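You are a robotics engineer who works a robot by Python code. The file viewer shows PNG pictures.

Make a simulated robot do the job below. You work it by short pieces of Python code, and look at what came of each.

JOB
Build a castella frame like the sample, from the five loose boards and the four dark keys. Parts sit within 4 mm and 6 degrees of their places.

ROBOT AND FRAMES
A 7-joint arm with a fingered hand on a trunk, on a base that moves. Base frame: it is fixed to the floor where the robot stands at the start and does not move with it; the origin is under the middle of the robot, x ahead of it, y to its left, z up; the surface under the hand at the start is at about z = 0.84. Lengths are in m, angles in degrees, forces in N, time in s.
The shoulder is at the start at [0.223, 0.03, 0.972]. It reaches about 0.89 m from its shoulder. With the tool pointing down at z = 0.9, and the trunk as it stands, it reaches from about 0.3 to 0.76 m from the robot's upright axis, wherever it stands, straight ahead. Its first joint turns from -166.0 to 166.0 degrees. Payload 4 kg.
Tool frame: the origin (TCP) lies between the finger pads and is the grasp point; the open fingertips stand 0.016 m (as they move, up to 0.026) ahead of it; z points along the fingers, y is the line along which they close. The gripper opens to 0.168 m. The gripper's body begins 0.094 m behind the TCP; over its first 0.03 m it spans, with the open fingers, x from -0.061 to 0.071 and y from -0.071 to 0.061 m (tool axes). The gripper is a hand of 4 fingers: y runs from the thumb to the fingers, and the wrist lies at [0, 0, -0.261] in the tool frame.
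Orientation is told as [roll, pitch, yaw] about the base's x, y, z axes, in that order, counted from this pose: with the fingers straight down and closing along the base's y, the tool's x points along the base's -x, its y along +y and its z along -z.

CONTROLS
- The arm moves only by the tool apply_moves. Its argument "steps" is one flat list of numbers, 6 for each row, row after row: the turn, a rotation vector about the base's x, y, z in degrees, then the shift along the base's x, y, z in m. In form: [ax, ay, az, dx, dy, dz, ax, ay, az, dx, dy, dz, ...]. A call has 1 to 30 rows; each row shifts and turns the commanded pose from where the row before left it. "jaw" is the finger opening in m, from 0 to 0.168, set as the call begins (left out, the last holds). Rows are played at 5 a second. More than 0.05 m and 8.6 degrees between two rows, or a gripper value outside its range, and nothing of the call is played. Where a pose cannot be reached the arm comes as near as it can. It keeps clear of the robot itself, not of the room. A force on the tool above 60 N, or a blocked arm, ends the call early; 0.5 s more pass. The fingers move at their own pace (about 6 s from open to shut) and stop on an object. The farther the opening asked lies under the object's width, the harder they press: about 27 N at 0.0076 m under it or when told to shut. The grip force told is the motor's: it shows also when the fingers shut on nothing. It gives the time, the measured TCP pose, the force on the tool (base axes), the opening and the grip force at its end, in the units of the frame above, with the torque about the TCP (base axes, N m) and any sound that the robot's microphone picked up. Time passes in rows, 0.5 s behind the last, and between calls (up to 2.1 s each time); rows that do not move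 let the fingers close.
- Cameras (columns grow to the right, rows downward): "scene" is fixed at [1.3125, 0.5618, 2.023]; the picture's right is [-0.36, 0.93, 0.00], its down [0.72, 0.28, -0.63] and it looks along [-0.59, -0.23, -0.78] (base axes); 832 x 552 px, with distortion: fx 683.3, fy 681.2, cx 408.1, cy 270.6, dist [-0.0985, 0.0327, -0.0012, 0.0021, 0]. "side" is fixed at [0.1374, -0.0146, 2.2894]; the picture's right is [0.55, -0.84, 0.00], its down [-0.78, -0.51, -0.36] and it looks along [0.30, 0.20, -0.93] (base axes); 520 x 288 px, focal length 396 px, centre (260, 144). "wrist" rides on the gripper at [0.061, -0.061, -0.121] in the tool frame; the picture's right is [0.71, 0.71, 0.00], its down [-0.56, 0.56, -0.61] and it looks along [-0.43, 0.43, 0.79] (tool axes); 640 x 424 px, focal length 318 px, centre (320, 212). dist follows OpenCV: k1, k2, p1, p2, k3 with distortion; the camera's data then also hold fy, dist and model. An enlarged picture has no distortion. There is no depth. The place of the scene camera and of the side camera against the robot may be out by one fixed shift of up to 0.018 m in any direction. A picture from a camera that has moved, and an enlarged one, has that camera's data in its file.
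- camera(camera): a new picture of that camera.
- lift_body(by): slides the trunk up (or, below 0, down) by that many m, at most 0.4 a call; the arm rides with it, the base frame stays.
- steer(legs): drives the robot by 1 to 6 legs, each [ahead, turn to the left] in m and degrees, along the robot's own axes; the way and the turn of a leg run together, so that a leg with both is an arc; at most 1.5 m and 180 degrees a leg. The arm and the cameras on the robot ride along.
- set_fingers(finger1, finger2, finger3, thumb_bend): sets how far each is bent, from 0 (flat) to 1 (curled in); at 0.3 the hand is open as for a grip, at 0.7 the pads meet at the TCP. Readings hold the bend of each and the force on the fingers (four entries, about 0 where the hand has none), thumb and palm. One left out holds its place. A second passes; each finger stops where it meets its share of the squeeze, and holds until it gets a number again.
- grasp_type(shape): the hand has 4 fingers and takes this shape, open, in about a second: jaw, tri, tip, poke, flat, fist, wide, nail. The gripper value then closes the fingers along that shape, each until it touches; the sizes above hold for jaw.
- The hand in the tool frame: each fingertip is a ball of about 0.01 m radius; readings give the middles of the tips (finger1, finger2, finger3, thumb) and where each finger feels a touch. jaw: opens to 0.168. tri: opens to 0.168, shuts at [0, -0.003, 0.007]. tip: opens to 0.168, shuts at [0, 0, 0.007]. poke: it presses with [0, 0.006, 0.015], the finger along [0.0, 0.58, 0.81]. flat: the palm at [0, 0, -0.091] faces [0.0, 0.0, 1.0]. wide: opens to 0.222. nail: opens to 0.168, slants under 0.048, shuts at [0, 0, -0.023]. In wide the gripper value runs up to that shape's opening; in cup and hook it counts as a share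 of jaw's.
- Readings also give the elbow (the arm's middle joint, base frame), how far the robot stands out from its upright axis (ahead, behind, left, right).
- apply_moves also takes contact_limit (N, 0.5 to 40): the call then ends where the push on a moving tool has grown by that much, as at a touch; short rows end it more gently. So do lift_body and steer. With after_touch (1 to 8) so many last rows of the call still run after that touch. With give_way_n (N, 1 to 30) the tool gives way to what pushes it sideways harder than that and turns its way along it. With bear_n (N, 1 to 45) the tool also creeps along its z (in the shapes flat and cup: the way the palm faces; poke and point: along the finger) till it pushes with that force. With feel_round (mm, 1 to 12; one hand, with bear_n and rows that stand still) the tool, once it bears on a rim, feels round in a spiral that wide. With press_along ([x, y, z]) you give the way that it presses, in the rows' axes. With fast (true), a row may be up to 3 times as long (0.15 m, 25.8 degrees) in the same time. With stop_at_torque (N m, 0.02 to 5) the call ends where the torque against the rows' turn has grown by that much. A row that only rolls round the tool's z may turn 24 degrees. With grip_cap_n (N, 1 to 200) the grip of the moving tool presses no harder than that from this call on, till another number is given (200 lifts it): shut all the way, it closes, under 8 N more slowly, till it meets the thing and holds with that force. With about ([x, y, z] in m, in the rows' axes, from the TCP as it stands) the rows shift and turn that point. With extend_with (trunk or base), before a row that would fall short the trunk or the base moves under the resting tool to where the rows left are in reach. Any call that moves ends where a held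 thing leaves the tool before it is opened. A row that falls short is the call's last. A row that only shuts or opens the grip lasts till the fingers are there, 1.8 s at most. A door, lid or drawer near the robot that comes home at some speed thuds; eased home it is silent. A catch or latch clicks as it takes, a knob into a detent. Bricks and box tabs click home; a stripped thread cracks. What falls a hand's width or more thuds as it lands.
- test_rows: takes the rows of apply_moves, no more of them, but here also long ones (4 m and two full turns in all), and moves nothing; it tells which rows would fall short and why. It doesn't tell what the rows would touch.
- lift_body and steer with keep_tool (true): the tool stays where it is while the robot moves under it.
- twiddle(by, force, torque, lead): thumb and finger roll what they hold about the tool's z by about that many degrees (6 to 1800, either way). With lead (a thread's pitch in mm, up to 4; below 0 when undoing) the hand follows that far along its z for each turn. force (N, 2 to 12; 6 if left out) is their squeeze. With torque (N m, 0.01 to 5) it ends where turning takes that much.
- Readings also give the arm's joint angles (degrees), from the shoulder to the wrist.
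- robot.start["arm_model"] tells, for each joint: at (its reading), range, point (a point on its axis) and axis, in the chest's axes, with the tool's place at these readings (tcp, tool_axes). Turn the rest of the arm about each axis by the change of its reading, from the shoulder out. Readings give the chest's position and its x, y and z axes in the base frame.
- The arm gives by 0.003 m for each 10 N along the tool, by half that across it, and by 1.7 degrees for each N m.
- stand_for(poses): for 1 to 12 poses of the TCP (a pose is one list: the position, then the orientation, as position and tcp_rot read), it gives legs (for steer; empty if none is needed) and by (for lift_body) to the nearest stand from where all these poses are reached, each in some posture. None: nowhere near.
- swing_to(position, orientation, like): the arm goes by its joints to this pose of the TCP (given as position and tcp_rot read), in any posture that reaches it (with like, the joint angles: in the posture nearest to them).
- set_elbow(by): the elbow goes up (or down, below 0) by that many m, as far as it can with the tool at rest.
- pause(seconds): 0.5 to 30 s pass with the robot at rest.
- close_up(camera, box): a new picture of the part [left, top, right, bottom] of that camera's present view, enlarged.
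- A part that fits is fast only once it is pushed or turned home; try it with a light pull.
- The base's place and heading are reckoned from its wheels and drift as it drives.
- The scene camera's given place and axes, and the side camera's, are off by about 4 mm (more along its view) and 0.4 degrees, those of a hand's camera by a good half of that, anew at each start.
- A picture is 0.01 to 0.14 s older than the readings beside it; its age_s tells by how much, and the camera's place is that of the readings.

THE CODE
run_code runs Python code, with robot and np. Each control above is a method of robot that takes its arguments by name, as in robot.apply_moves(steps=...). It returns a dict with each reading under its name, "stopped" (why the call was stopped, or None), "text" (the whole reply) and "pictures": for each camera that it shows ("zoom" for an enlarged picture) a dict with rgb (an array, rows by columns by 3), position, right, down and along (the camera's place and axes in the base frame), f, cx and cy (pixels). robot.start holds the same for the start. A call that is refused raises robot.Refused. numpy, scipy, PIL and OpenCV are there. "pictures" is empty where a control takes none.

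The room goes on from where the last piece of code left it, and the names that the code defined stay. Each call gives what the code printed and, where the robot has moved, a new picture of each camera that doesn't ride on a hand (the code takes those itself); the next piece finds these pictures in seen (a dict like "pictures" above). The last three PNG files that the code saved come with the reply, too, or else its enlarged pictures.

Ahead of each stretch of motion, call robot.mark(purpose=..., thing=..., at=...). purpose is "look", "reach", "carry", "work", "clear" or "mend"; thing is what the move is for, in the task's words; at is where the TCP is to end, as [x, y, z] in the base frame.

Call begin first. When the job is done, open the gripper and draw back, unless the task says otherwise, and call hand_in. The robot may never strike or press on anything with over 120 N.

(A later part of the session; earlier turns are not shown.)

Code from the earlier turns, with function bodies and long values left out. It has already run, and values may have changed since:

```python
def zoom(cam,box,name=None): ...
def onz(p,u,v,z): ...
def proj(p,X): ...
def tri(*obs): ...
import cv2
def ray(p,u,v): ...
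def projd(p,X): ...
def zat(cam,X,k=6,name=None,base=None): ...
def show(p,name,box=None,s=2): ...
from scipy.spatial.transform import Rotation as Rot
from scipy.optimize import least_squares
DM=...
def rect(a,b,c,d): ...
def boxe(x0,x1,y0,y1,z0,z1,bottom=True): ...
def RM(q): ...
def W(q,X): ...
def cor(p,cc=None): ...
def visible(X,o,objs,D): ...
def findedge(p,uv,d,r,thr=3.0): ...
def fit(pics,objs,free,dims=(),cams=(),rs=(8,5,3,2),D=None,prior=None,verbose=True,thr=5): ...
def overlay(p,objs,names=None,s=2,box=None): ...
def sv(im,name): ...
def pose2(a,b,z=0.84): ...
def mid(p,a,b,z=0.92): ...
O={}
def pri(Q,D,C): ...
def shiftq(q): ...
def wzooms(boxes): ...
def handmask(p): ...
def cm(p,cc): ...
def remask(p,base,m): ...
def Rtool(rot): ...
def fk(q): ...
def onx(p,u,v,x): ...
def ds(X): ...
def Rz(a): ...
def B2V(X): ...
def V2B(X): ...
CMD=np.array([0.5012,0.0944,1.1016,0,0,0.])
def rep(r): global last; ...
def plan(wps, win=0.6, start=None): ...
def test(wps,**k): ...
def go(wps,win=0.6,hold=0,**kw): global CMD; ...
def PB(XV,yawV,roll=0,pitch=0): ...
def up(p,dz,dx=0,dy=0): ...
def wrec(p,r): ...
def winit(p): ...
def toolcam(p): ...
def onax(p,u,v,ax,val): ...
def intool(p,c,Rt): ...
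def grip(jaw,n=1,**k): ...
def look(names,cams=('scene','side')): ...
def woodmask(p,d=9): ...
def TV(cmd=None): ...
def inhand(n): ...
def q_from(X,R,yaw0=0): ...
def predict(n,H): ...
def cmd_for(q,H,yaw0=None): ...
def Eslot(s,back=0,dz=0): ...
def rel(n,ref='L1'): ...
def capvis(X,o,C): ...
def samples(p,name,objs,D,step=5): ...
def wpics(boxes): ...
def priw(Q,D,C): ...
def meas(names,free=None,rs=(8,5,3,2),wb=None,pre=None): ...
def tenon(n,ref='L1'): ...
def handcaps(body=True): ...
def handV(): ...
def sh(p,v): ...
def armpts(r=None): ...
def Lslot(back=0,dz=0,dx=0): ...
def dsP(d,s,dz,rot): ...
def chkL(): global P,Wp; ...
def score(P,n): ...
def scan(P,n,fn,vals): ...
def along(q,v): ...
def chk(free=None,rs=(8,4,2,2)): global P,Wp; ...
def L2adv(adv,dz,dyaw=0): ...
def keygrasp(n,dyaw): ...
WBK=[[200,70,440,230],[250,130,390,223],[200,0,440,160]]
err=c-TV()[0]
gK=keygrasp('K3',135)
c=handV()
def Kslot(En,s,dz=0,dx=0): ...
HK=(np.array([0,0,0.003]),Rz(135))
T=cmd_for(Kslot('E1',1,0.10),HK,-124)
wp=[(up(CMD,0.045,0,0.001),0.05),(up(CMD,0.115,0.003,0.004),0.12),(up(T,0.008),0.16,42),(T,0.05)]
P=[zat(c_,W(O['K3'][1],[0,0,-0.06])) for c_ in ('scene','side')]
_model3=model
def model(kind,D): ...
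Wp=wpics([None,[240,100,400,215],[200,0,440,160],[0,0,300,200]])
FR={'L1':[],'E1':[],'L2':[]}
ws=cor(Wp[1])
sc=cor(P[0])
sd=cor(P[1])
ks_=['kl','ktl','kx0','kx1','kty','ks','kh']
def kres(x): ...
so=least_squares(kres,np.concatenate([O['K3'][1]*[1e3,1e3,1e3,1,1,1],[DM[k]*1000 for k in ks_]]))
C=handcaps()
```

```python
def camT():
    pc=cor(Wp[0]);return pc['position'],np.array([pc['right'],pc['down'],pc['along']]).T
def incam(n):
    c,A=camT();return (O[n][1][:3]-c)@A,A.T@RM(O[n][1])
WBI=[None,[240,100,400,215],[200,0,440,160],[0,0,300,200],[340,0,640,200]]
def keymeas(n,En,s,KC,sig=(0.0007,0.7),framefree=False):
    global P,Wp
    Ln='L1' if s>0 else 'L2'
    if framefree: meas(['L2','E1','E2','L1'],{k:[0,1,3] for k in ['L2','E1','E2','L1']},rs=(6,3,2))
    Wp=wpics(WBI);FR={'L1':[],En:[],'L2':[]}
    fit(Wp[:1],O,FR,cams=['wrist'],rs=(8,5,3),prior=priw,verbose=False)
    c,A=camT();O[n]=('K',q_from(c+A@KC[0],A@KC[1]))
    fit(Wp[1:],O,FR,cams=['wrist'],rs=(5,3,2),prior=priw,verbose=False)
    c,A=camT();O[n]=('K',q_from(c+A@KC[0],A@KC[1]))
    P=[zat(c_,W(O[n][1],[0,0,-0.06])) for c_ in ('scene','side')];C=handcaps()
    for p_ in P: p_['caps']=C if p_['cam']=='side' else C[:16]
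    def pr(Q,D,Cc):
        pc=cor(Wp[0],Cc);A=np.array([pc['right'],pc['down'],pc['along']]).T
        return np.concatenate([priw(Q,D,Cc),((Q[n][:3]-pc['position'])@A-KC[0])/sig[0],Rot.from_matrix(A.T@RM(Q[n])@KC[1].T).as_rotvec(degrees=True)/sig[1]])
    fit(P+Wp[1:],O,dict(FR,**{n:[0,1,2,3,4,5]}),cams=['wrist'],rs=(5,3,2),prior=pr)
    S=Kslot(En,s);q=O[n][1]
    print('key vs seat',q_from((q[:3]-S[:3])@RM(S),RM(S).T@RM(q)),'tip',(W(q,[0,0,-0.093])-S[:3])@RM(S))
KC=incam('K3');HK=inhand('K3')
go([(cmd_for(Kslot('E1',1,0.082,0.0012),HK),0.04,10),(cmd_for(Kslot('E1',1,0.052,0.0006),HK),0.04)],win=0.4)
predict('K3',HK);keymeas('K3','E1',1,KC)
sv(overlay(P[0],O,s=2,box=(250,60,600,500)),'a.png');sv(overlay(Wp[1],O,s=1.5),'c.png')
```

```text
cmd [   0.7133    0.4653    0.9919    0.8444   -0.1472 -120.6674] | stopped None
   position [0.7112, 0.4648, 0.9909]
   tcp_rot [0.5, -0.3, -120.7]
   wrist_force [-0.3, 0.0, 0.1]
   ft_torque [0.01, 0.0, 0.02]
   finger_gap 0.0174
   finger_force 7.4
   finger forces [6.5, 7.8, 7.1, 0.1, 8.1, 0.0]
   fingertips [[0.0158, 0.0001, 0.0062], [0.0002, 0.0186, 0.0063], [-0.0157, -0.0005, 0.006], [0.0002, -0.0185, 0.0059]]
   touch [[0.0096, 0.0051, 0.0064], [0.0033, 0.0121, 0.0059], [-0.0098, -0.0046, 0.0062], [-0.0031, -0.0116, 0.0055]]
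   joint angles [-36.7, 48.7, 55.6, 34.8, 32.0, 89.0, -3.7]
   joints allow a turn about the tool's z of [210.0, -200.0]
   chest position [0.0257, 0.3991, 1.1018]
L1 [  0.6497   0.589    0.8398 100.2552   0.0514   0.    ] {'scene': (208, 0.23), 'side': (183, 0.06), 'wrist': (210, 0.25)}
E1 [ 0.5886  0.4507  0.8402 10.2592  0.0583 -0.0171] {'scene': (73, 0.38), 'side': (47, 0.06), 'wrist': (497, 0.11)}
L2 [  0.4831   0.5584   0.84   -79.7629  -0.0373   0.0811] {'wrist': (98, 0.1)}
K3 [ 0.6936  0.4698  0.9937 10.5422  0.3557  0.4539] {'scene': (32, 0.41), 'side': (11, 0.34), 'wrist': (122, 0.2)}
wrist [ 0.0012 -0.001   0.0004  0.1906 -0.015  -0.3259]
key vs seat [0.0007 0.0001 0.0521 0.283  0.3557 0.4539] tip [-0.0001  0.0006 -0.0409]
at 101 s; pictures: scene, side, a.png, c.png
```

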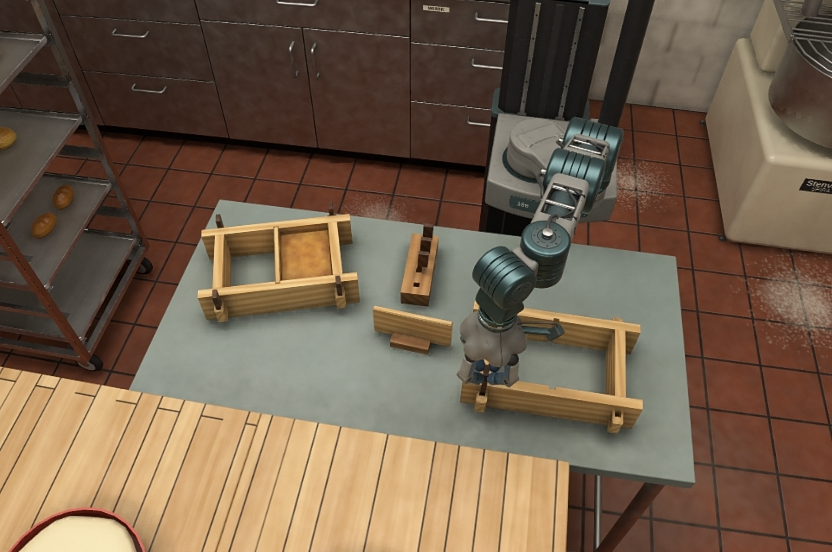

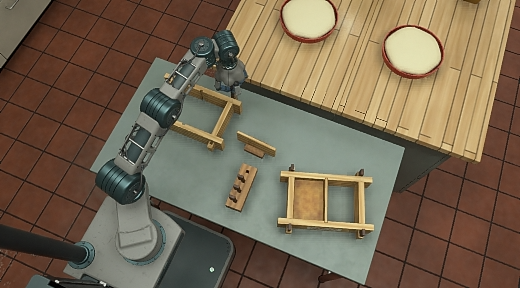

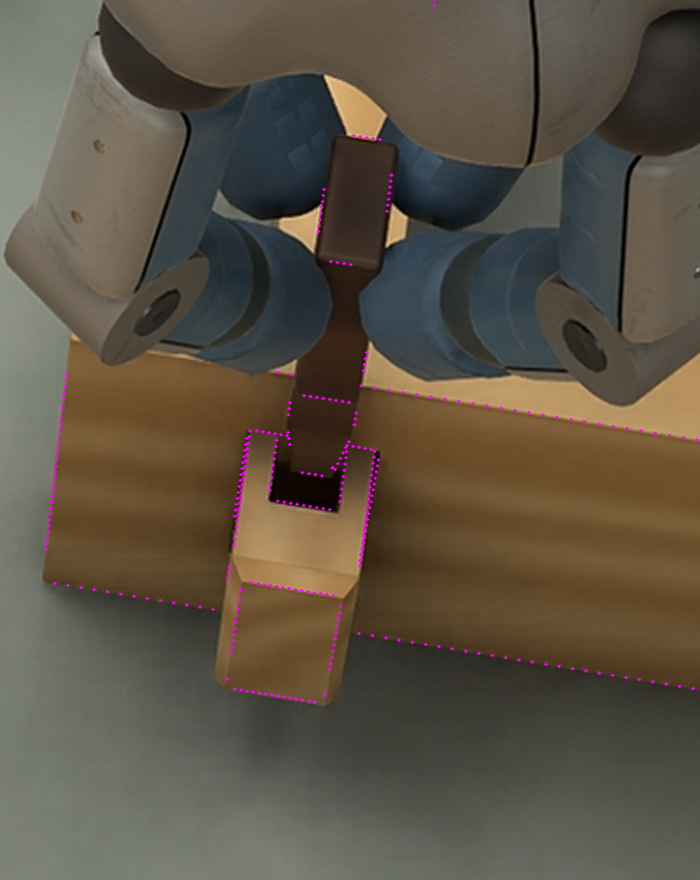

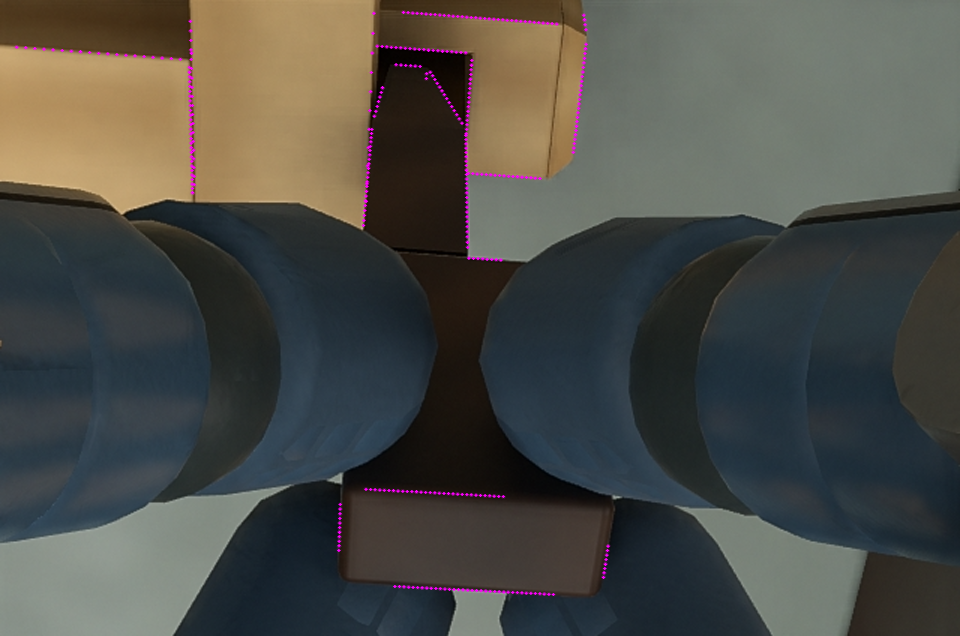

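```python
def keypush(n,En,s,label):
    global HK,KC
    KC=incam(n);HK=inhand(n)
    wp=[(cmd_for(Kslot(En,s,0.04,0.0002),HK),0.022),(cmd_for(Kslot(En,s,0.004,0.0002),HK),0.024),(cmd_for(Kslot(En,s,-0.0018,0.0002),HK),0.01)]
    rows,Q=plan(wp,0.4);t=robot.test_rows(steps=rows.ravel().tolist())['text'].split('\n')[0];print(t)
    assert t.startswith('every')
    robot.mark(purpose='work',thing=label+' home in its hole',at=wp[-1][0][:3].tolist())
    go(wp,win=0.4,hold=2,contact_limit=7)
    predict(n,HK);keymeas(n,En,s,KC,sig=(0.002,1.5))
    sv(overlay(P[0],O,s=2,box=(250,60,600,500)),'a.png');sv(overlay(Wp[1],O,s=1.5),'c.png')
keypush('K3','E1',1,'first key')
```

```text
every row is in reach
cmd [   0.7128    0.4651    0.938     1.4203   -0.1174 -120.9503] | stopped None
   position [0.7109, 0.4652, 0.9388]
   tcp_rot [1.1, -0.3, -121.1]
   wrist_force [0.2, 0.6, 1.4]
   mean force [-0.14, -0.15, 1.0]
   ft_torque [0.01, 0.0, -0.02]
   finger_gap 0.0178
   finger_force 8.6
   finger forces [7.1, 8.9, 7.1, 0.0, 8.5, 0.0]
   fingertips [[0.0158, 0.0001, 0.0062], [0.0002, 0.0186, 0.0063], [-0.0157, -0.0005, 0.006], [0.0002, -0.0185, 0.0059]]
   touch [[0.01, 0.0054, 0.006], [0.0026, 0.0117, 0.0062], [-0.0104, -0.0052, 0.0054], [-0.0028, -0.0109, 0.0063]]
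   joint angles [-45.3, 58.5, 68.0, 22.4, 33.8, 88.5, -6.5]
   joints allow a turn about the tool's z of [220.0, -190.0]
   chest position [0.0256, 0.3991, 1.1018]
L1 [  0.6497   0.589    0.8398 100.2552   0.0514   0.    ] {'scene': (141, 0.25), 'side': (110, 0.09), 'wrist': (175, 0.32)}
E1 [ 0.5886  0.4507  0.8402 10.2592  0.0583 -0.0171] {'scene': (35, 0.62), 'side': (68, 0.27), 'wrist': (335, 0.24)}
L2 [  0.4831   0.5584   0.84   -79.7629  -0.0373   0.0811] {'wrist': (40, 0.41)}
K3 [ 0.6931  0.4697  0.9408 11.034   0.3206 -0.2041] {'scene': (24, 0.24), 'side': (2, 1.2), 'wrist': (64, 0.73)}
wrist [ 0.0016 -0.0005 -0.0005  0.2099 -0.1208 -0.3527]
key vs seat [ 0.0002  0.0001 -0.0008  0.7748  0.3206 -0.2041] tip [ 0.0005  0.0006 -0.0938]
at 105 s; pictures: scene, side, a.png, c.png
```

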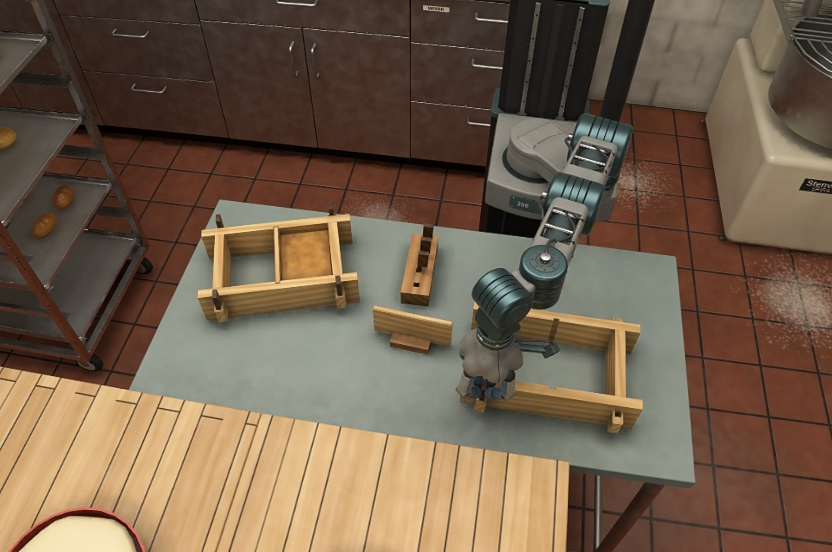

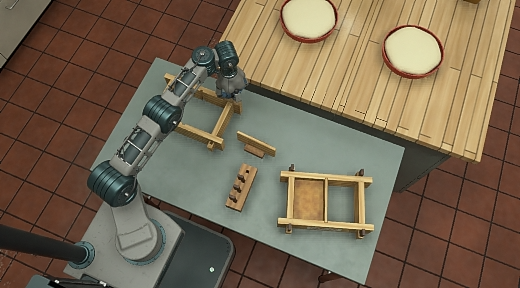

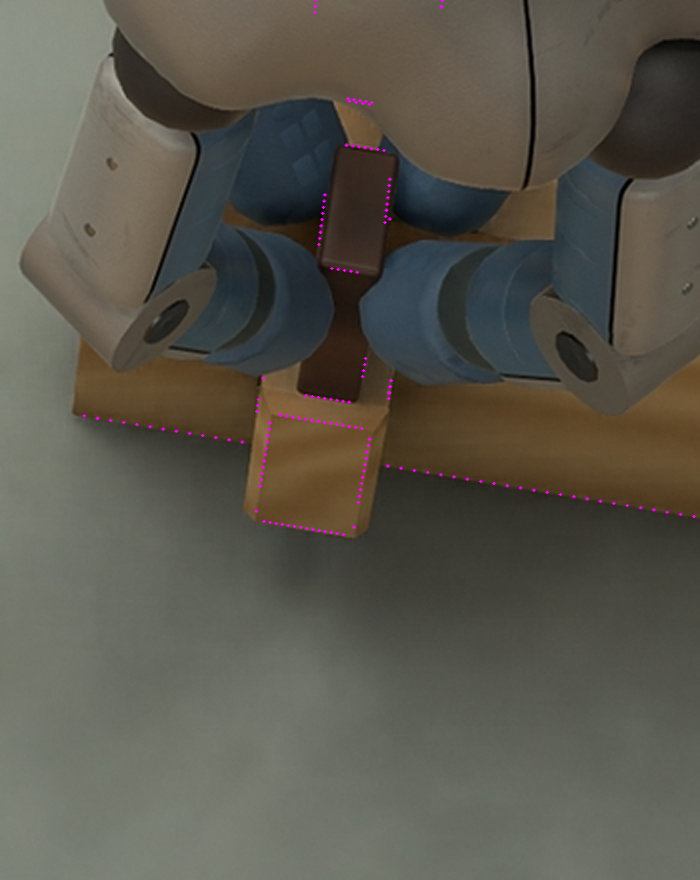

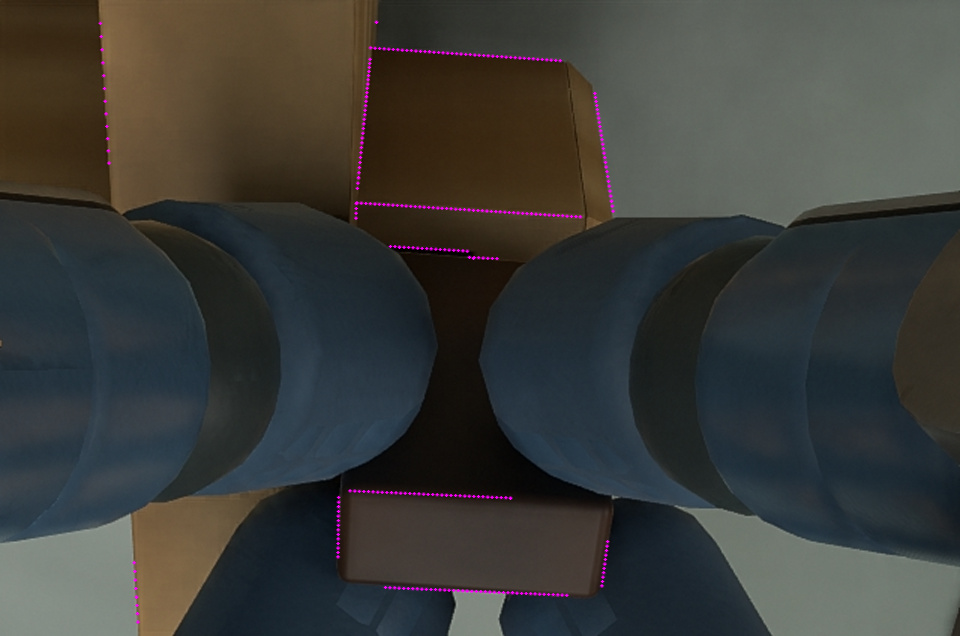

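```python
go([(up(CMD,-0.002),0.008)],win=0.4,hold=2,contact_limit=5)
print(last['text'].split('\n')[-1])
keymeas('K3','E1',1,KC,sig=(0.002,1.5))
def keygrasp(n,dyaw,y0):
    q=O[n][1].copy();q[3]=102.4;q[4]=0.3
    return cmd_for(q,(np.array([0,0,0.003]),Rz(dyaw)),y0)
def tokey(n,dyaw,prev,label,others):
    global P,Wp,gK,kerr
    robot.mark(purpose='clear',thing=prev,at=up(CMD,0.04)[:3].tolist())
    grip(0.036)
    meas([n,'R'],{n:[0,1],'R':[0,1,3]},rs=(4,2))
    gK=keygrasp(n,dyaw,102.4-dyaw);gK[:3]-=[0.0015,-0.001,0]
    robot.mark(purpose='reach',thing=label,at=gK[:3].tolist())
    wp=[(up(CMD,0.05),0.08),(up(gK,0.06),0.18,42),(up(gK,0.028),0.06)];test(wp)
    go(wp)
    chk({'L2':[0,1,3,4],'E1':[0,1,3],'E2':[0,1,3],'L1':[0,1,3,4]},rs=(5,3,2))
    P,Wp=meas([n,'R'],dict({k:[] for k in others},**{n:[0,1,3],'R':[]}),rs=(4,2),wb=WBK)
    c=handV();kerr=c-TV()[0];print('hand in key',(c-O[n][1][:3])@RM(O[n][1]))
    sv(overlay(Wp[0],O,s=1.5),'a.png')
O['E2'][1][5]=0;O['E2'][1][2]=0.84
if last['mean force'][2]>2 or last['stopped']:
    tokey('K2',225,'first key','second key',['K1'])
```

```text
cmd [   0.7128    0.4651    0.936     1.4203   -0.1174 -120.9503] | stopped None
   position [0.711, 0.4648, 0.9385]
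   tcp_rot [1.2, -0.3, -121.1]
   wrist_force [-0.7, 0.3, 4.5]
   mean force [0.29, -0.08, 4.51]
   ft_torque [0.0, 0.01, -0.04]
   finger_gap 0.0175
   finger_force 8.0
   finger forces [7.2, 8.5, 7.4, 0.1, 8.8, 0.0]
   fingertips [[0.0158, 0.0001, 0.0062], [0.0002, 0.0186, 0.0063], [-0.0157, -0.0005, 0.006], [0.0, -0.0173, 0.0059]]
   touch [[0.0099, 0.0042, 0.0053], [0.0025, 0.0118, 0.0065], [-0.0097, -0.0039, 0.0063], [-0.0028, -0.011, 0.0061]]
   joint angles [-45.4, 58.7, 68.2, 22.0, 33.8, 88.6, -6.5]
   joints allow a turn about the tool's z of [220.0, -190.0]
   chest position [0.0254, 0.3991, 1.1018]
chest axes: [[0.9861, 0.1659, 0.0003], [-0.1659, 0.9861, -0.0001], [-0.0003, 0.0001, 1.0]]
L1 [  0.6497   0.589    0.8398 100.2552   0.0514   0.    ] {'scene': (140, 0.49), 'side': (103, 0.14), 'wrist': (173, 0.29)}
E1 [ 0.5886  0.4507  0.8402 10.2592  0.0583 -0.0171] {'scene': (34, 0.78), 'side': (68, 0.18), 'wrist': (328, 0.29)}
L2 [  0.4831   0.5584   0.84   -79.7629  -0.0373   0.0811] {'wrist': (34, 0.14)}
K3 [ 0.6929  0.4702  0.941   9.7633 -0.5887 -1.0114] {'scene': (26, 0.27), 'side': (2, 0.51), 'wrist': (58, 0.12)}
wrist [ 0.001   0.0004 -0.0018  0.0938  0.0565 -0.2619]
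key vs seat [ 0.0001  0.0006 -0.0006 -0.4958 -0.5887 -1.0114] tip [ 0.0017 -0.0004 -0.0936]
cmd [   0.7128    0.4651    0.936     1.4203   -0.1174 -120.9503] | stopped None
   position [0.7121, 0.4647, 0.9393]
   tcp_rot [1.1, -0.3, -121.1]
   wrist_force [-0.8, -0.3, 0.5]
   mean force [-0.18, 0.04, 0.57]
   ft_torque [-0.01, 0.04, -0.01]
   finger_gap 0.0375
   finger_force 0.1
   finger forces [0.0, 0.0, 0.0, 0.0, 0.0, 0.0]
   fingertips [[0.027, -0.0004, 0.0059], [0.0004, 0.0281, 0.0061], [-0.0274, 0.001, 0.007], [-0.0007, -0.0267, 0.0057]]
   joint angles [-45.4, 58.6, 68.1, 22.3, 33.8, 88.5, -6.5]
   joints allow a turn about the tool's z of [220.0, -190.0]
   chest position [0.0258, 0.3992, 1.1018]
K2 [  0.4353   0.2602   0.9391 103.2178   0.4164   2.5853] {'scene': (105, 0.31), 'side': (54, 0.31)}
R [ 0.4176  0.2464  0.8398 12.3442  0.      0.    ] {'scene': (620, 0.11), 'side': (335, 0.1)}
18 every row is in reach
cmd [   0.4545    0.258     0.9644    1.6168   -2.0398 -122.7957] | stopped None
   position [0.4529, 0.2589, 0.9655]
   tcp_rot [1.3, -1.9, -122.9]
   wrist_force [0.0, 0.4, -1.0]
   ft_torque [-0.01, 0.01, 0.0]
   finger_gap 0.0372
   finger_force 0.2
   finger forces [0.0, 0.1, 0.0, 0.1, 0.0, 0.1]
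   fingertips [[0.027, -0.0004, 0.0059], [0.0004, 0.0281, 0.0061], [-0.0264, 0.0009, 0.0057], [-0.0007, -0.0267, 0.0057]]
   joint angles [-97.2, 136.1, 62.3, 28.1, 50.6, 87.5, -47.0]
   joints allow a turn about the tool's z of [250.0, -120.0]
   chest position [0.0254, 0.3992, 1.1017]
L2 [  0.483    0.5584   0.84   -79.7522  -0.0633   0.0811] {'scene': (1600, 0.15), 'side': (430, 0.47)}
E1 [ 0.5886  0.4508  0.8402 10.2632  0.0583 -0.0171] {'scene': (610, 0.13), 'side': (275, 0.08)}
E2 [ 0.5442  0.6966  0.84   10.3133 -0.0075  0.    ] {'scene': (836, 0.16), 'side': (481, 0.1)}
L1 [  0.6497   0.589    0.8398 100.2586   0.0523   0.    ] {'scene': (1450, 0.13), 'side': (995, 0.07)}
L2 in L1 [ -0.0004   0.1695   0.0001 179.9893  -0.011    0.0811]
E1 tip in L2 [ 0.1247 -0.0353  0.0403] 90.01536998722807 in L1 [ -0.1251   0.0847   0.0003 -89.9954]
E2 tip in L2 [-0.125  -0.0352  0.0398] 90.06548685222357 in L1 [  0.1247   0.0846   0.0001 -89.9453]
K1 [  0.3964   0.2517   0.9391 103.5401   0.5558   2.6034] {'scene': (56, 0.24), 'side': (50, 0.32), 'wrist': (16, 0.68)}
K2 [  0.4354   0.2604   0.9391 101.2263   0.4164   2.5853] {'scene': (90, 0.32), 'wrist': (206, 0.65)}
R [ 0.4176  0.2464  0.8398 12.3442  0.      0.    ] {'scene': (475, 0.16), 'side': (213, 0.1), 'wrist': (440, 0.13)}
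wrist [ 0.003   0.0007  0.0003  0.2712 -0.184  -0.2797]
hand err [ 0.0025  0.0004 -0.0002] [0.1931 0.3891 0.1431]
hand in key [-0.0004 -0.001   0.0248]
at 112 s; pictures: scene, side, a.png
```

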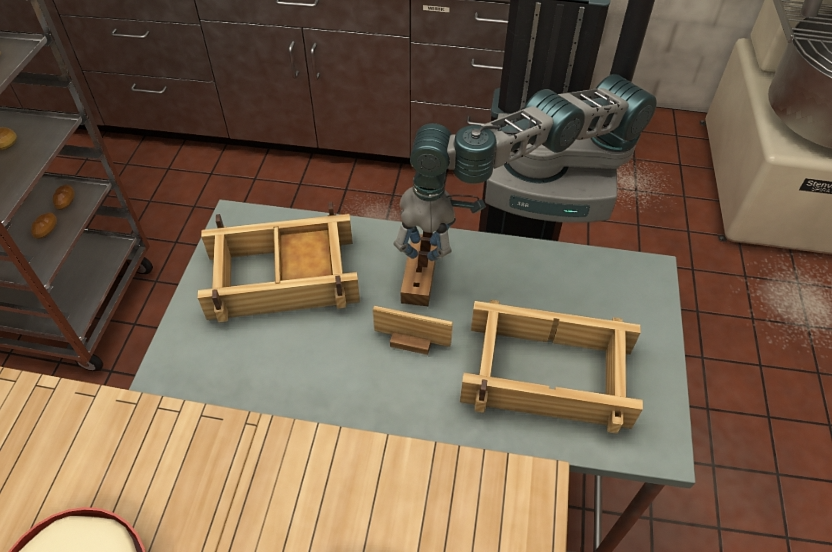

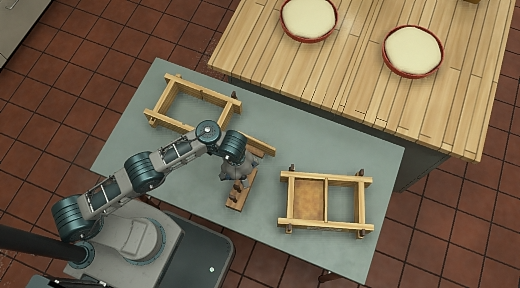

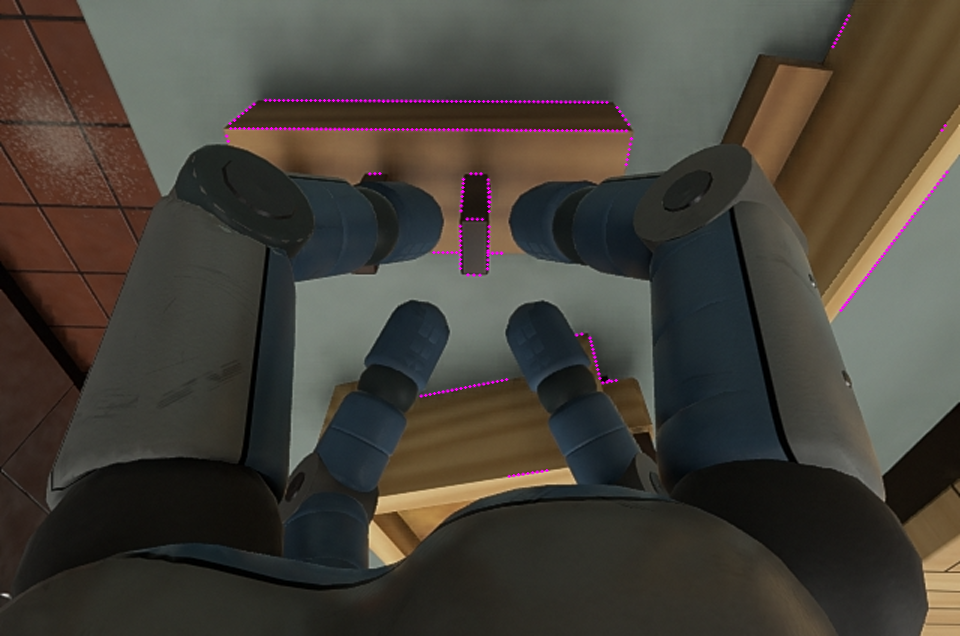

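```python
print(last['elbow'])
r=rep(robot.set_elbow(by=0.16));print(r['elbow'],r['text'].split('\n')[0])
P,Wp=meas(['K2','R'],{'K2':[0,1,3],'K1':[],'R':[]},rs=(4,2),wb=WBK)
c=handV();kerr=c-TV()[0];print('hand in key',(c-O['K2'][1][:3])@RM(O['K2'][1]))
Pk,_=meas(['K3'],{'K3':[0,1,2,3,4,5]},rs=(4,2,2));S=Kslot('E1',1);print((O['K3'][1][:3]-S[:3])@RM(S))
show(Pk[0],'a.png',(250,100,600,450),2)
```

```text
[0.253, 0.4462, 1.1905]
cmd [   0.4545    0.258     0.9644    1.6168   -2.0398 -122.7957] | stopped None
   position [0.4528, 0.2589, 0.9654]
   tcp_rot [1.3, -1.9, -122.9]
   wrist_force [0.7, 0.4, -0.3]
   ft_torque [-0.04, 0.0, 0.0]
   finger_gap 0.0372
   finger_force 0.0
   finger forces [0.0, 0.1, 0.0, 0.0, 0.1, 0.0]
   fingertips [[0.027, -0.0004, 0.0059], [0.0004, 0.0281, 0.0061], [-0.0264, 0.0009, 0.0057], [-0.0007, -0.0267, 0.0057]]
   joint angles [-97.2, 136.1, 62.4, 28.1, 50.6, 87.5, -47.0]
   out of reach, approached as far as the arm can row 1
   chest position [0.0254, 0.3992, 1.1017]
[0.253, 0.4462, 1.1905] clock: 112.7
K2 [  0.4354   0.2605   0.9391 101.2375   0.4164   2.5853] {'scene': (90, 0.35), 'wrist': (208, 0.68)}
K1 [  0.3964   0.2517   0.9391 103.5401   0.5558   2.6034] {'scene': (56, 0.23), 'side': (50, 0.32), 'wrist': (16, 0.66)}
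R [ 0.4176  0.2464  0.8398 12.3442  0.      0.    ] {'scene': (472, 0.16), 'side': (213, 0.1), 'wrist': (438, 0.14)}
wrist [ 0.0029  0.0005  0.0005  0.284  -0.1646 -0.2708]
hand err [ 0.0024  0.0004 -0.0005] [0.21   0.3718 0.1488]
hand in key [-0.0003 -0.0009  0.0245]
K3 [ 0.6928  0.47    0.9412  9.4055 -0.5459 -0.9067] {'scene': (45, 0.28), 'side': (22, 0.26)}
[-0.0001  0.0004 -0.0004]
at 113 s; pictures: scene, side, a.png
```

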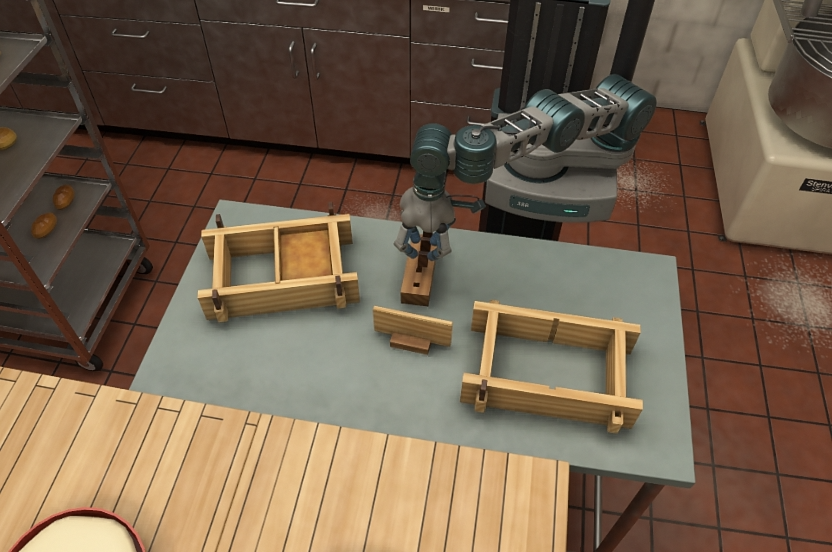

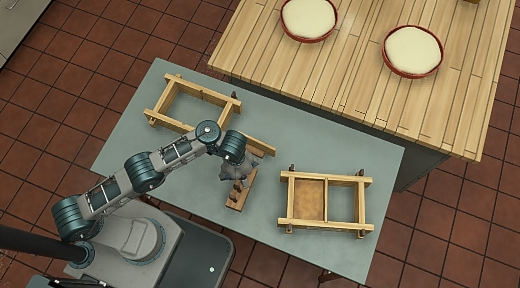

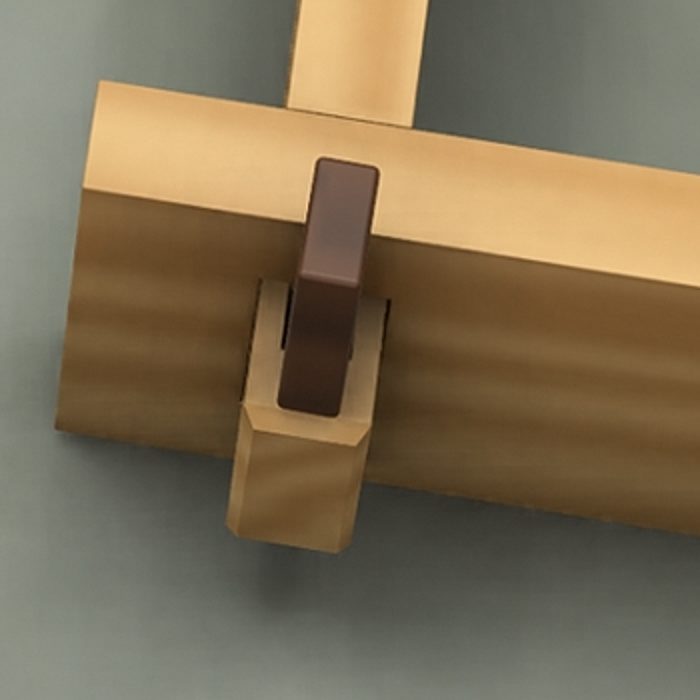

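```python
gK=keygrasp('K2',225,-122);gK[:3]-=kerr;gK[5]-=0.6
HK=(np.array([0,0,0.003]),Rz(225))
for En in ('E1','E2'):
    T=cmd_for(Kslot(En,-1,0.10),HK,-34)
    wp=[(gK,0.1),(up(gK,0.115),0.2),(up(T,0.008),0.2,42),(up(T,-0.1),0.2)]
    rows,Q=plan(wp,0.2);print(len(rows),robot.test_rows(steps=rows.ravel().tolist())['text'])
```

```text
19 would fall short: row 18 (row 18: the arm would meet the robot's body; short by 0.019 m and 0.0 degrees; another posture of the arm reaches the last pose; with extend_with the robot looks for a place from which the rows are in reach)
fingertips at the last pose, as now bent (base frame): [[0.482, 0.444, 0.933], [0.52, 0.451, 0.933], [0.526, 0.413, 0.933], [0.488, 0.406, 0.933]]
19 would fall short: row 17, 18, 19 (row 17: the arm would meet the robot's body; short by 0.036 m and 0.0 degrees; another posture of the arm reaches the last pose; with extend_with the robot looks for a place from which the rows are in reach)
fingertips at the last pose, as now bent (base frame): [[0.437, 0.69, 0.933], [0.476, 0.697, 0.933], [0.482, 0.659, 0.933], [0.444, 0.652, 0.933]]
at 113 s; pictures: scene, side
```

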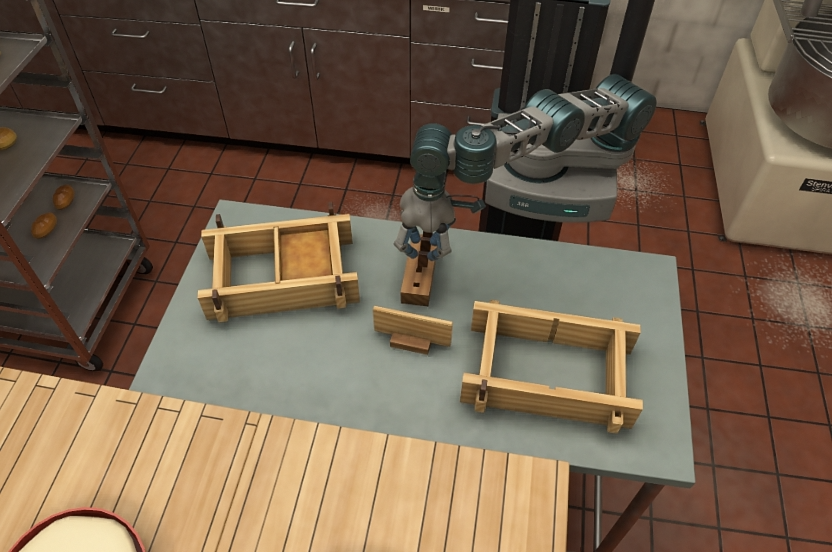

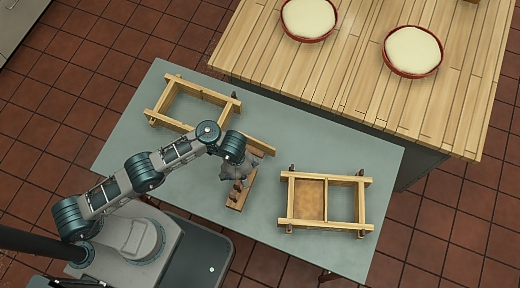

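```python
go([(gK,0.035)])
P,Wp=meas(['R'],{'K2':[],'K1':[],'R':[0]},rs=(2,),wb=WBK)
c=handV();e_=(c-O['K2'][1][:3])@RM(O['K2'][1]);print('hand in key',e_)
assert np.abs(e_-[0,0,-0.003]).max()<0.0025
grip(0.0,grip_cap_n=8)
assert min(np.array(last['finger forces'])[[0,1,2,4]])>2
robot.mark(purpose='carry',thing='second key',at=cmd_for(Kslot('E1',-1),HK,-34)[:3].tolist())
go([(up(CMD,0.045,0,0.001),0.05),(up(CMD,0.14,0.005,0.012),0.12)])
def ik(cmd,j1,q0):
    A=np.array(last['chest axes']).T;X=(cmd[:3]-last['chest position'])@A;R=A.T@Rtool(cmd[3:])
    def f(x):
        t,Rr,_=fk([j1,*x]);return np.concatenate([(t-X)*1000,Rot.from_matrix(Rr@R.T).as_rotvec(degrees=True)])
    so=least_squares(f,q0);return np.array([j1,*so.x]),so.cost
T=cmd_for(Kslot('E1',-1,0.125),HK,-34)
for j1 in (-30,-15,0):
    qj,cst=ik(T,j1,[20,0,100,0,70,-60]);print(qj,cst)
    q0=np.array(last['joint angles']);A=np.array(last['chest axes']).T
    print(np.array([A@fk(q0+(qj-q0)*t)[0]+last['chest position'] for t in np.linspace(0,1,6)]))
w=robot.camera(camera='wrist')['pictures']['wrist'];show(w,'a.png',None,1.5)
```

```text
cmd [   0.4536    0.2569    0.9369    1.6168   -2.0398 -123.3957] | stopped None
   position [0.4521, 0.2575, 0.9379]
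   tcp_rot [1.5, -1.8, -123.4]
   wrist_force [1.0, 0.4, -0.1]
   ft_torque [0.0, 0.0, -0.03]
   finger_gap 0.0372
   finger_force 0.1
   finger forces [0.0, 0.1, 0.0, 0.1, 0.0, 0.0]
   fingertips [[0.027, -0.0004, 0.0059], [0.0004, 0.0281, 0.0061], [-0.0264, 0.0009, 0.0057], [-0.0007, -0.0267, 0.0057]]
   joint angles [-96.2, 134.6, 68.8, 21.1, 60.8, 87.8, -56.4]
   joints allow a turn about the tool's z of [250.0, -120.0]
   chest position [0.0266, 0.3985, 1.101]
K2 [  0.4354   0.2605   0.9391 101.2375   0.4164   2.5853] {'scene': (45, 0.45), 'wrist': (252, 0.66)}
K1 [  0.3964   0.2517   0.9391 103.5401   0.5558   2.6034] {'scene': (2, 1.02), 'side': (24, 0.39), 'wrist': (59, 0.86)}
R [ 0.4177  0.2464  0.8398 12.3442  0.      0.    ] {'scene': (207, 0.21), 'side': (110, 0.15), 'wrist': (665, 0.15)}
wrist [ 0.0017  0.0008  0.001   0.2586  0.168  -0.2031]
hand err [ 0.0023 -0.0003 -0.0006] [0.2504 0.0737 0.3133]
hand in key [-0.0007  0.0003 -0.0031]
cmd [   0.4536    0.2569    0.9369    1.6168   -2.0398 -123.3957] | stopped None
   position [0.4522, 0.2575, 0.9376]
   tcp_rot [1.4, -1.8, -123.4]
   wrist_force [0.0, -0.6, 0.1]
   mean force [0.03, 0.0, 0.31]
   ft_torque [0.02, -0.02, 0.0]
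   finger_gap 0.0202
   finger_force 6.0
   finger forces [4.3, 4.9, 4.2, 0.1, 4.9, 0.0]
   fingertips [[0.0169, 0.0006, 0.0063], [-0.0001, 0.0179, 0.0061], [-0.0163, 0.0002, 0.0062], [-0.0005, -0.0181, 0.0047]]
   touch [[0.0123, -0.0047, 0.0056], [-0.003, 0.0097, 0.0059], [-0.0106, 0.005, 0.0068], [0.004, -0.0117, 0.0056]]
   joint angles [-96.1, 134.6, 68.8, 21.2, 60.8, 87.7, -56.3]
   joints allow a turn about the tool's z of [250.0, -120.0]
   chest position [0.0267, 0.3985, 1.101]
cmd [   0.4586    0.2689    1.0769    1.6168   -2.0398 -123.3957] | stopped None
   position [0.4574, 0.268, 1.0756]
   tcp_rot [1.5, -1.8, -123.4]
   wrist_force [0.5, -0.4, -0.2]
   ft_torque [0.0, 0.0, 0.01]
   finger_gap 0.0202
   finger_force 5.9
   finger forces [4.1, 5.3, 4.3, 0.0, 4.9, 0.0]
   fingertips [[0.0169, 0.0006, 0.0063], [-0.0001, 0.0179, 0.0061], [-0.0163, 0.0002, 0.0062], [0.0008, -0.018, 0.0062]]
   touch [[0.012, -0.0047, 0.0063], [-0.0034, 0.0104, 0.0056], [-0.0095, 0.0045, 0.005], [0.0044, -0.0114, 0.0058]]
   joint angles [-63.4, 106.9, 32.5, 57.6, 52.0, 87.6, -52.7]
   joints allow a turn about the tool's z of [250.0, -150.0]
   chest position [0.0266, 0.3986, 1.1007]
[-30.      55.8608  -3.9065 109.0816  -0.005   74.8285 -71.4086] 1.520482796482897e-22
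[[0.4576 0.2679 1.0776]
 [0.4785 0.2939 1.0837]
 [0.4958 0.3229 1.0853]
 [0.5074 0.3553 1.0823]
 [0.5112 0.3908 1.075 ]
 [0.5053 0.4287 1.0638]]
[-15.      34.8105 -10.582  115.8196  -0.006   74.7661 -65.3575] 2.559895316614129e-26
[[0.4576 0.2679 1.0776]
 [0.4874 0.2996 1.087 ]
 [0.5094 0.3319 1.0903]
 [0.5212 0.3646 1.0874]
 [0.5205 0.3973 1.0784]
 [0.5053 0.4287 1.0638]]
[  0.      11.1654 -14.3122 119.2714  -0.0074  75.0445 -56.711 ] 4.710056657675596e-19
[[0.4576 0.2679 1.0776]
 [0.5001 0.307  1.089 ]
 [0.5291 0.3434 1.0935]
 [0.5412 0.3765 1.0906]
 [0.5339 0.4055 1.0805]
 [0.5053 0.4287 1.0638]]
at 119 s; pictures: scene, side, a.png
```

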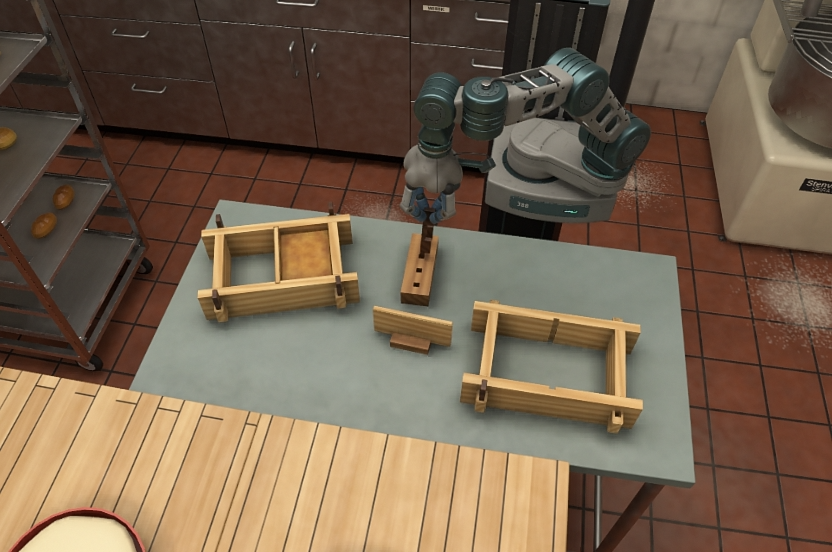

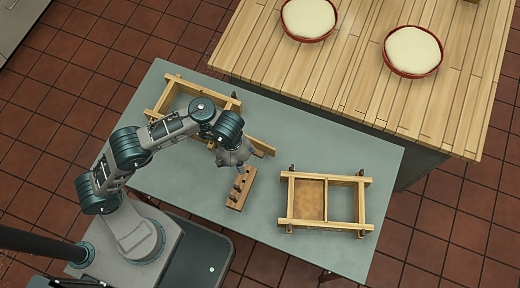

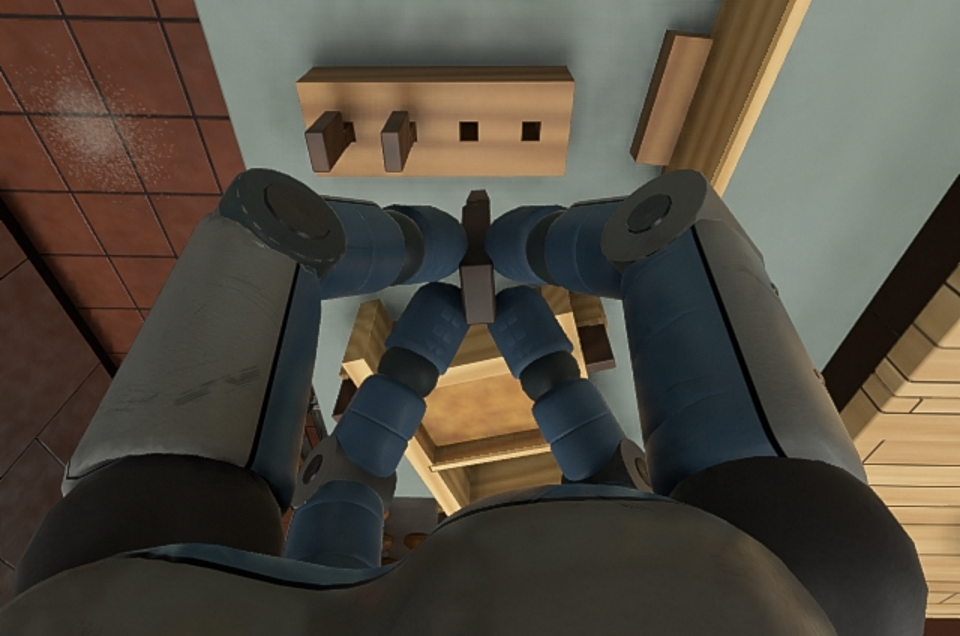

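```python
def keyfirst(n,H,FR):
    global P,Wp
    Wp=wpics(WBI)
    predict(n,H);KC=incam(n)
    fit(Wp[:1],O,FR,cams=['wrist'],rs=(8,5,3),prior=priw,verbose=False)
    fit(Wp[1:],O,FR,cams=['wrist'],rs=(5,3,2),prior=priw,verbose=False)
    c,A=camT();O[n]=('K',q_from(c+A@KC[0],A@KC[1]));q0=O[n][1].copy()
    P=[zat(c_,W(O[n][1],[0,0,-0.06])) for c_ in ('scene','side')];C=handcaps()
    for p_ in P: p_['caps']=C if p_['cam']=='side' else C[:16]
    pr=lambda Q,D,Cc:(Q[n]-q0)/[.001,.001,.001,3,1.5,1.5]
    fit(P+Wp[:3],O,{n:[0,1,2,3,4,5]},rs=(9,7,5,3,2),prior=pr)
    print('in hand',inhand(n)[0],Rot.from_matrix(H[1].T@inhand(n)[1]).as_rotvec(degrees=True))
    return incam(n)
def keyshow():
    a=overlay(P[0],O,s=2,box=(266,100,566,424));b=overlay(Wp[1],O,s=2,box=(170,0,470,424))[-a.shape[0]-200:-200] if False else cv2.resize(overlay(Wp[1],O,s=2,box=(170,0,470,424)),(458,648),interpolation=cv2.INTER_AREA)
    c=overlay(P[1],O,s=4,box=(200,63,320,225));sv(np.hstack([a,b,c]),'a.png')
KC=keyfirst('K2',HK,{'R':[],'K1':[],'K0':[]});keyshow();import shutil;shutil.copy('a.png','b.png')
qj,_=ik(T,-15,[20,0,100,0,70,-60])
r=robot.swing_to(position=T[:3].tolist(),orientation=T[3:].tolist(),like=qj.tolist());CMD=T.copy();rep(r)
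predict('K2',HK);keymeas('K2','E1',-1,KC,framefree=True);keyshow()
```

```text
K2 [  0.4417   0.2726   1.0802 105.337    1.131    2.7254] {'scene': (44, 0.93), 'wrist': (118, 0.37)}
in hand [-0.0025  0.0029  0.0036] [0.6669 0.1842 3.5312]
cmd [  0.5054   0.4287   1.0639   0.       0.     -34.897 ] | stopped None
   position [0.506, 0.428, 1.0617]
   tcp_rot [-0.1, 0.0, -34.7]
   wrist_force [-0.3, -0.3, -0.1]
   ft_torque [-0.01, -0.04, 0.05]
   finger_gap 0.0188
   finger_force 7.8
   finger forces [6.3, 6.8, 5.6, 0.0, 7.0, 0.0]
   fingertips [[0.0169, 0.0006, 0.0063], [-0.0001, 0.0179, 0.0061], [-0.0153, -0.0002, 0.0067], [-0.0002, -0.0172, 0.0071]]
   touch [[0.0114, -0.0042, 0.0063], [-0.0032, 0.0114, 0.006], [-0.0104, 0.0046, 0.0059], [0.0046, -0.0119, 0.0064]]
   joint angles [-15.6, 35.7, -10.3, 115.6, 0.3, 74.7, -66.1]
   chest position [0.0267, 0.3985, 1.1012]
L2 [  0.483    0.5584   0.84   -79.7792  -0.0633   0.0811] {'scene': (1604, 0.14), 'side': (256, 0.26)}
E1 [ 0.5886  0.4508  0.8402 10.2633  0.0583 -0.0171] {'scene': (613, 0.13), 'side': (368, 0.08)}
E2 [ 0.5443  0.6966  0.84   10.3195 -0.0075  0.    ] {'scene': (831, 0.16)}
L1 [  0.6497   0.589    0.8398 100.2557   0.0523   0.    ] {'scene': (1450, 0.13), 'side': (265, 0.07)}
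L1 [  0.6497   0.589    0.8398 100.2557   0.0523   0.    ] {'side': (20, 0.15), 'wrist': (21, 0.13)}
E1 [ 0.5886  0.4508  0.8402 10.2633  0.0583 -0.0171] {'scene': (36, 0.29), 'side': (112, 0.06), 'wrist': (96, 0.26)}
L2 [  0.483    0.5584   0.84   -79.7792  -0.0633   0.0811] {'scene': (203, 0.16), 'side': (103, 0.28), 'wrist': (685, 0.11)}
K2 [   0.4864    0.4322    1.0658 -166.1958    0.293     0.568 ] {'scene': (48, 0.39), 'wrist': (84, 0.64)}
wrist [-0.001   0.0011  0.0027  0.1568  0.2655 -0.3305]
key vs seat [-0.0022  0.      0.1242  3.5409  0.293   0.568 ] tip [-0.0031  0.0004  0.0312]
at 122 s; pictures: scene, side, b.png, a.png
```

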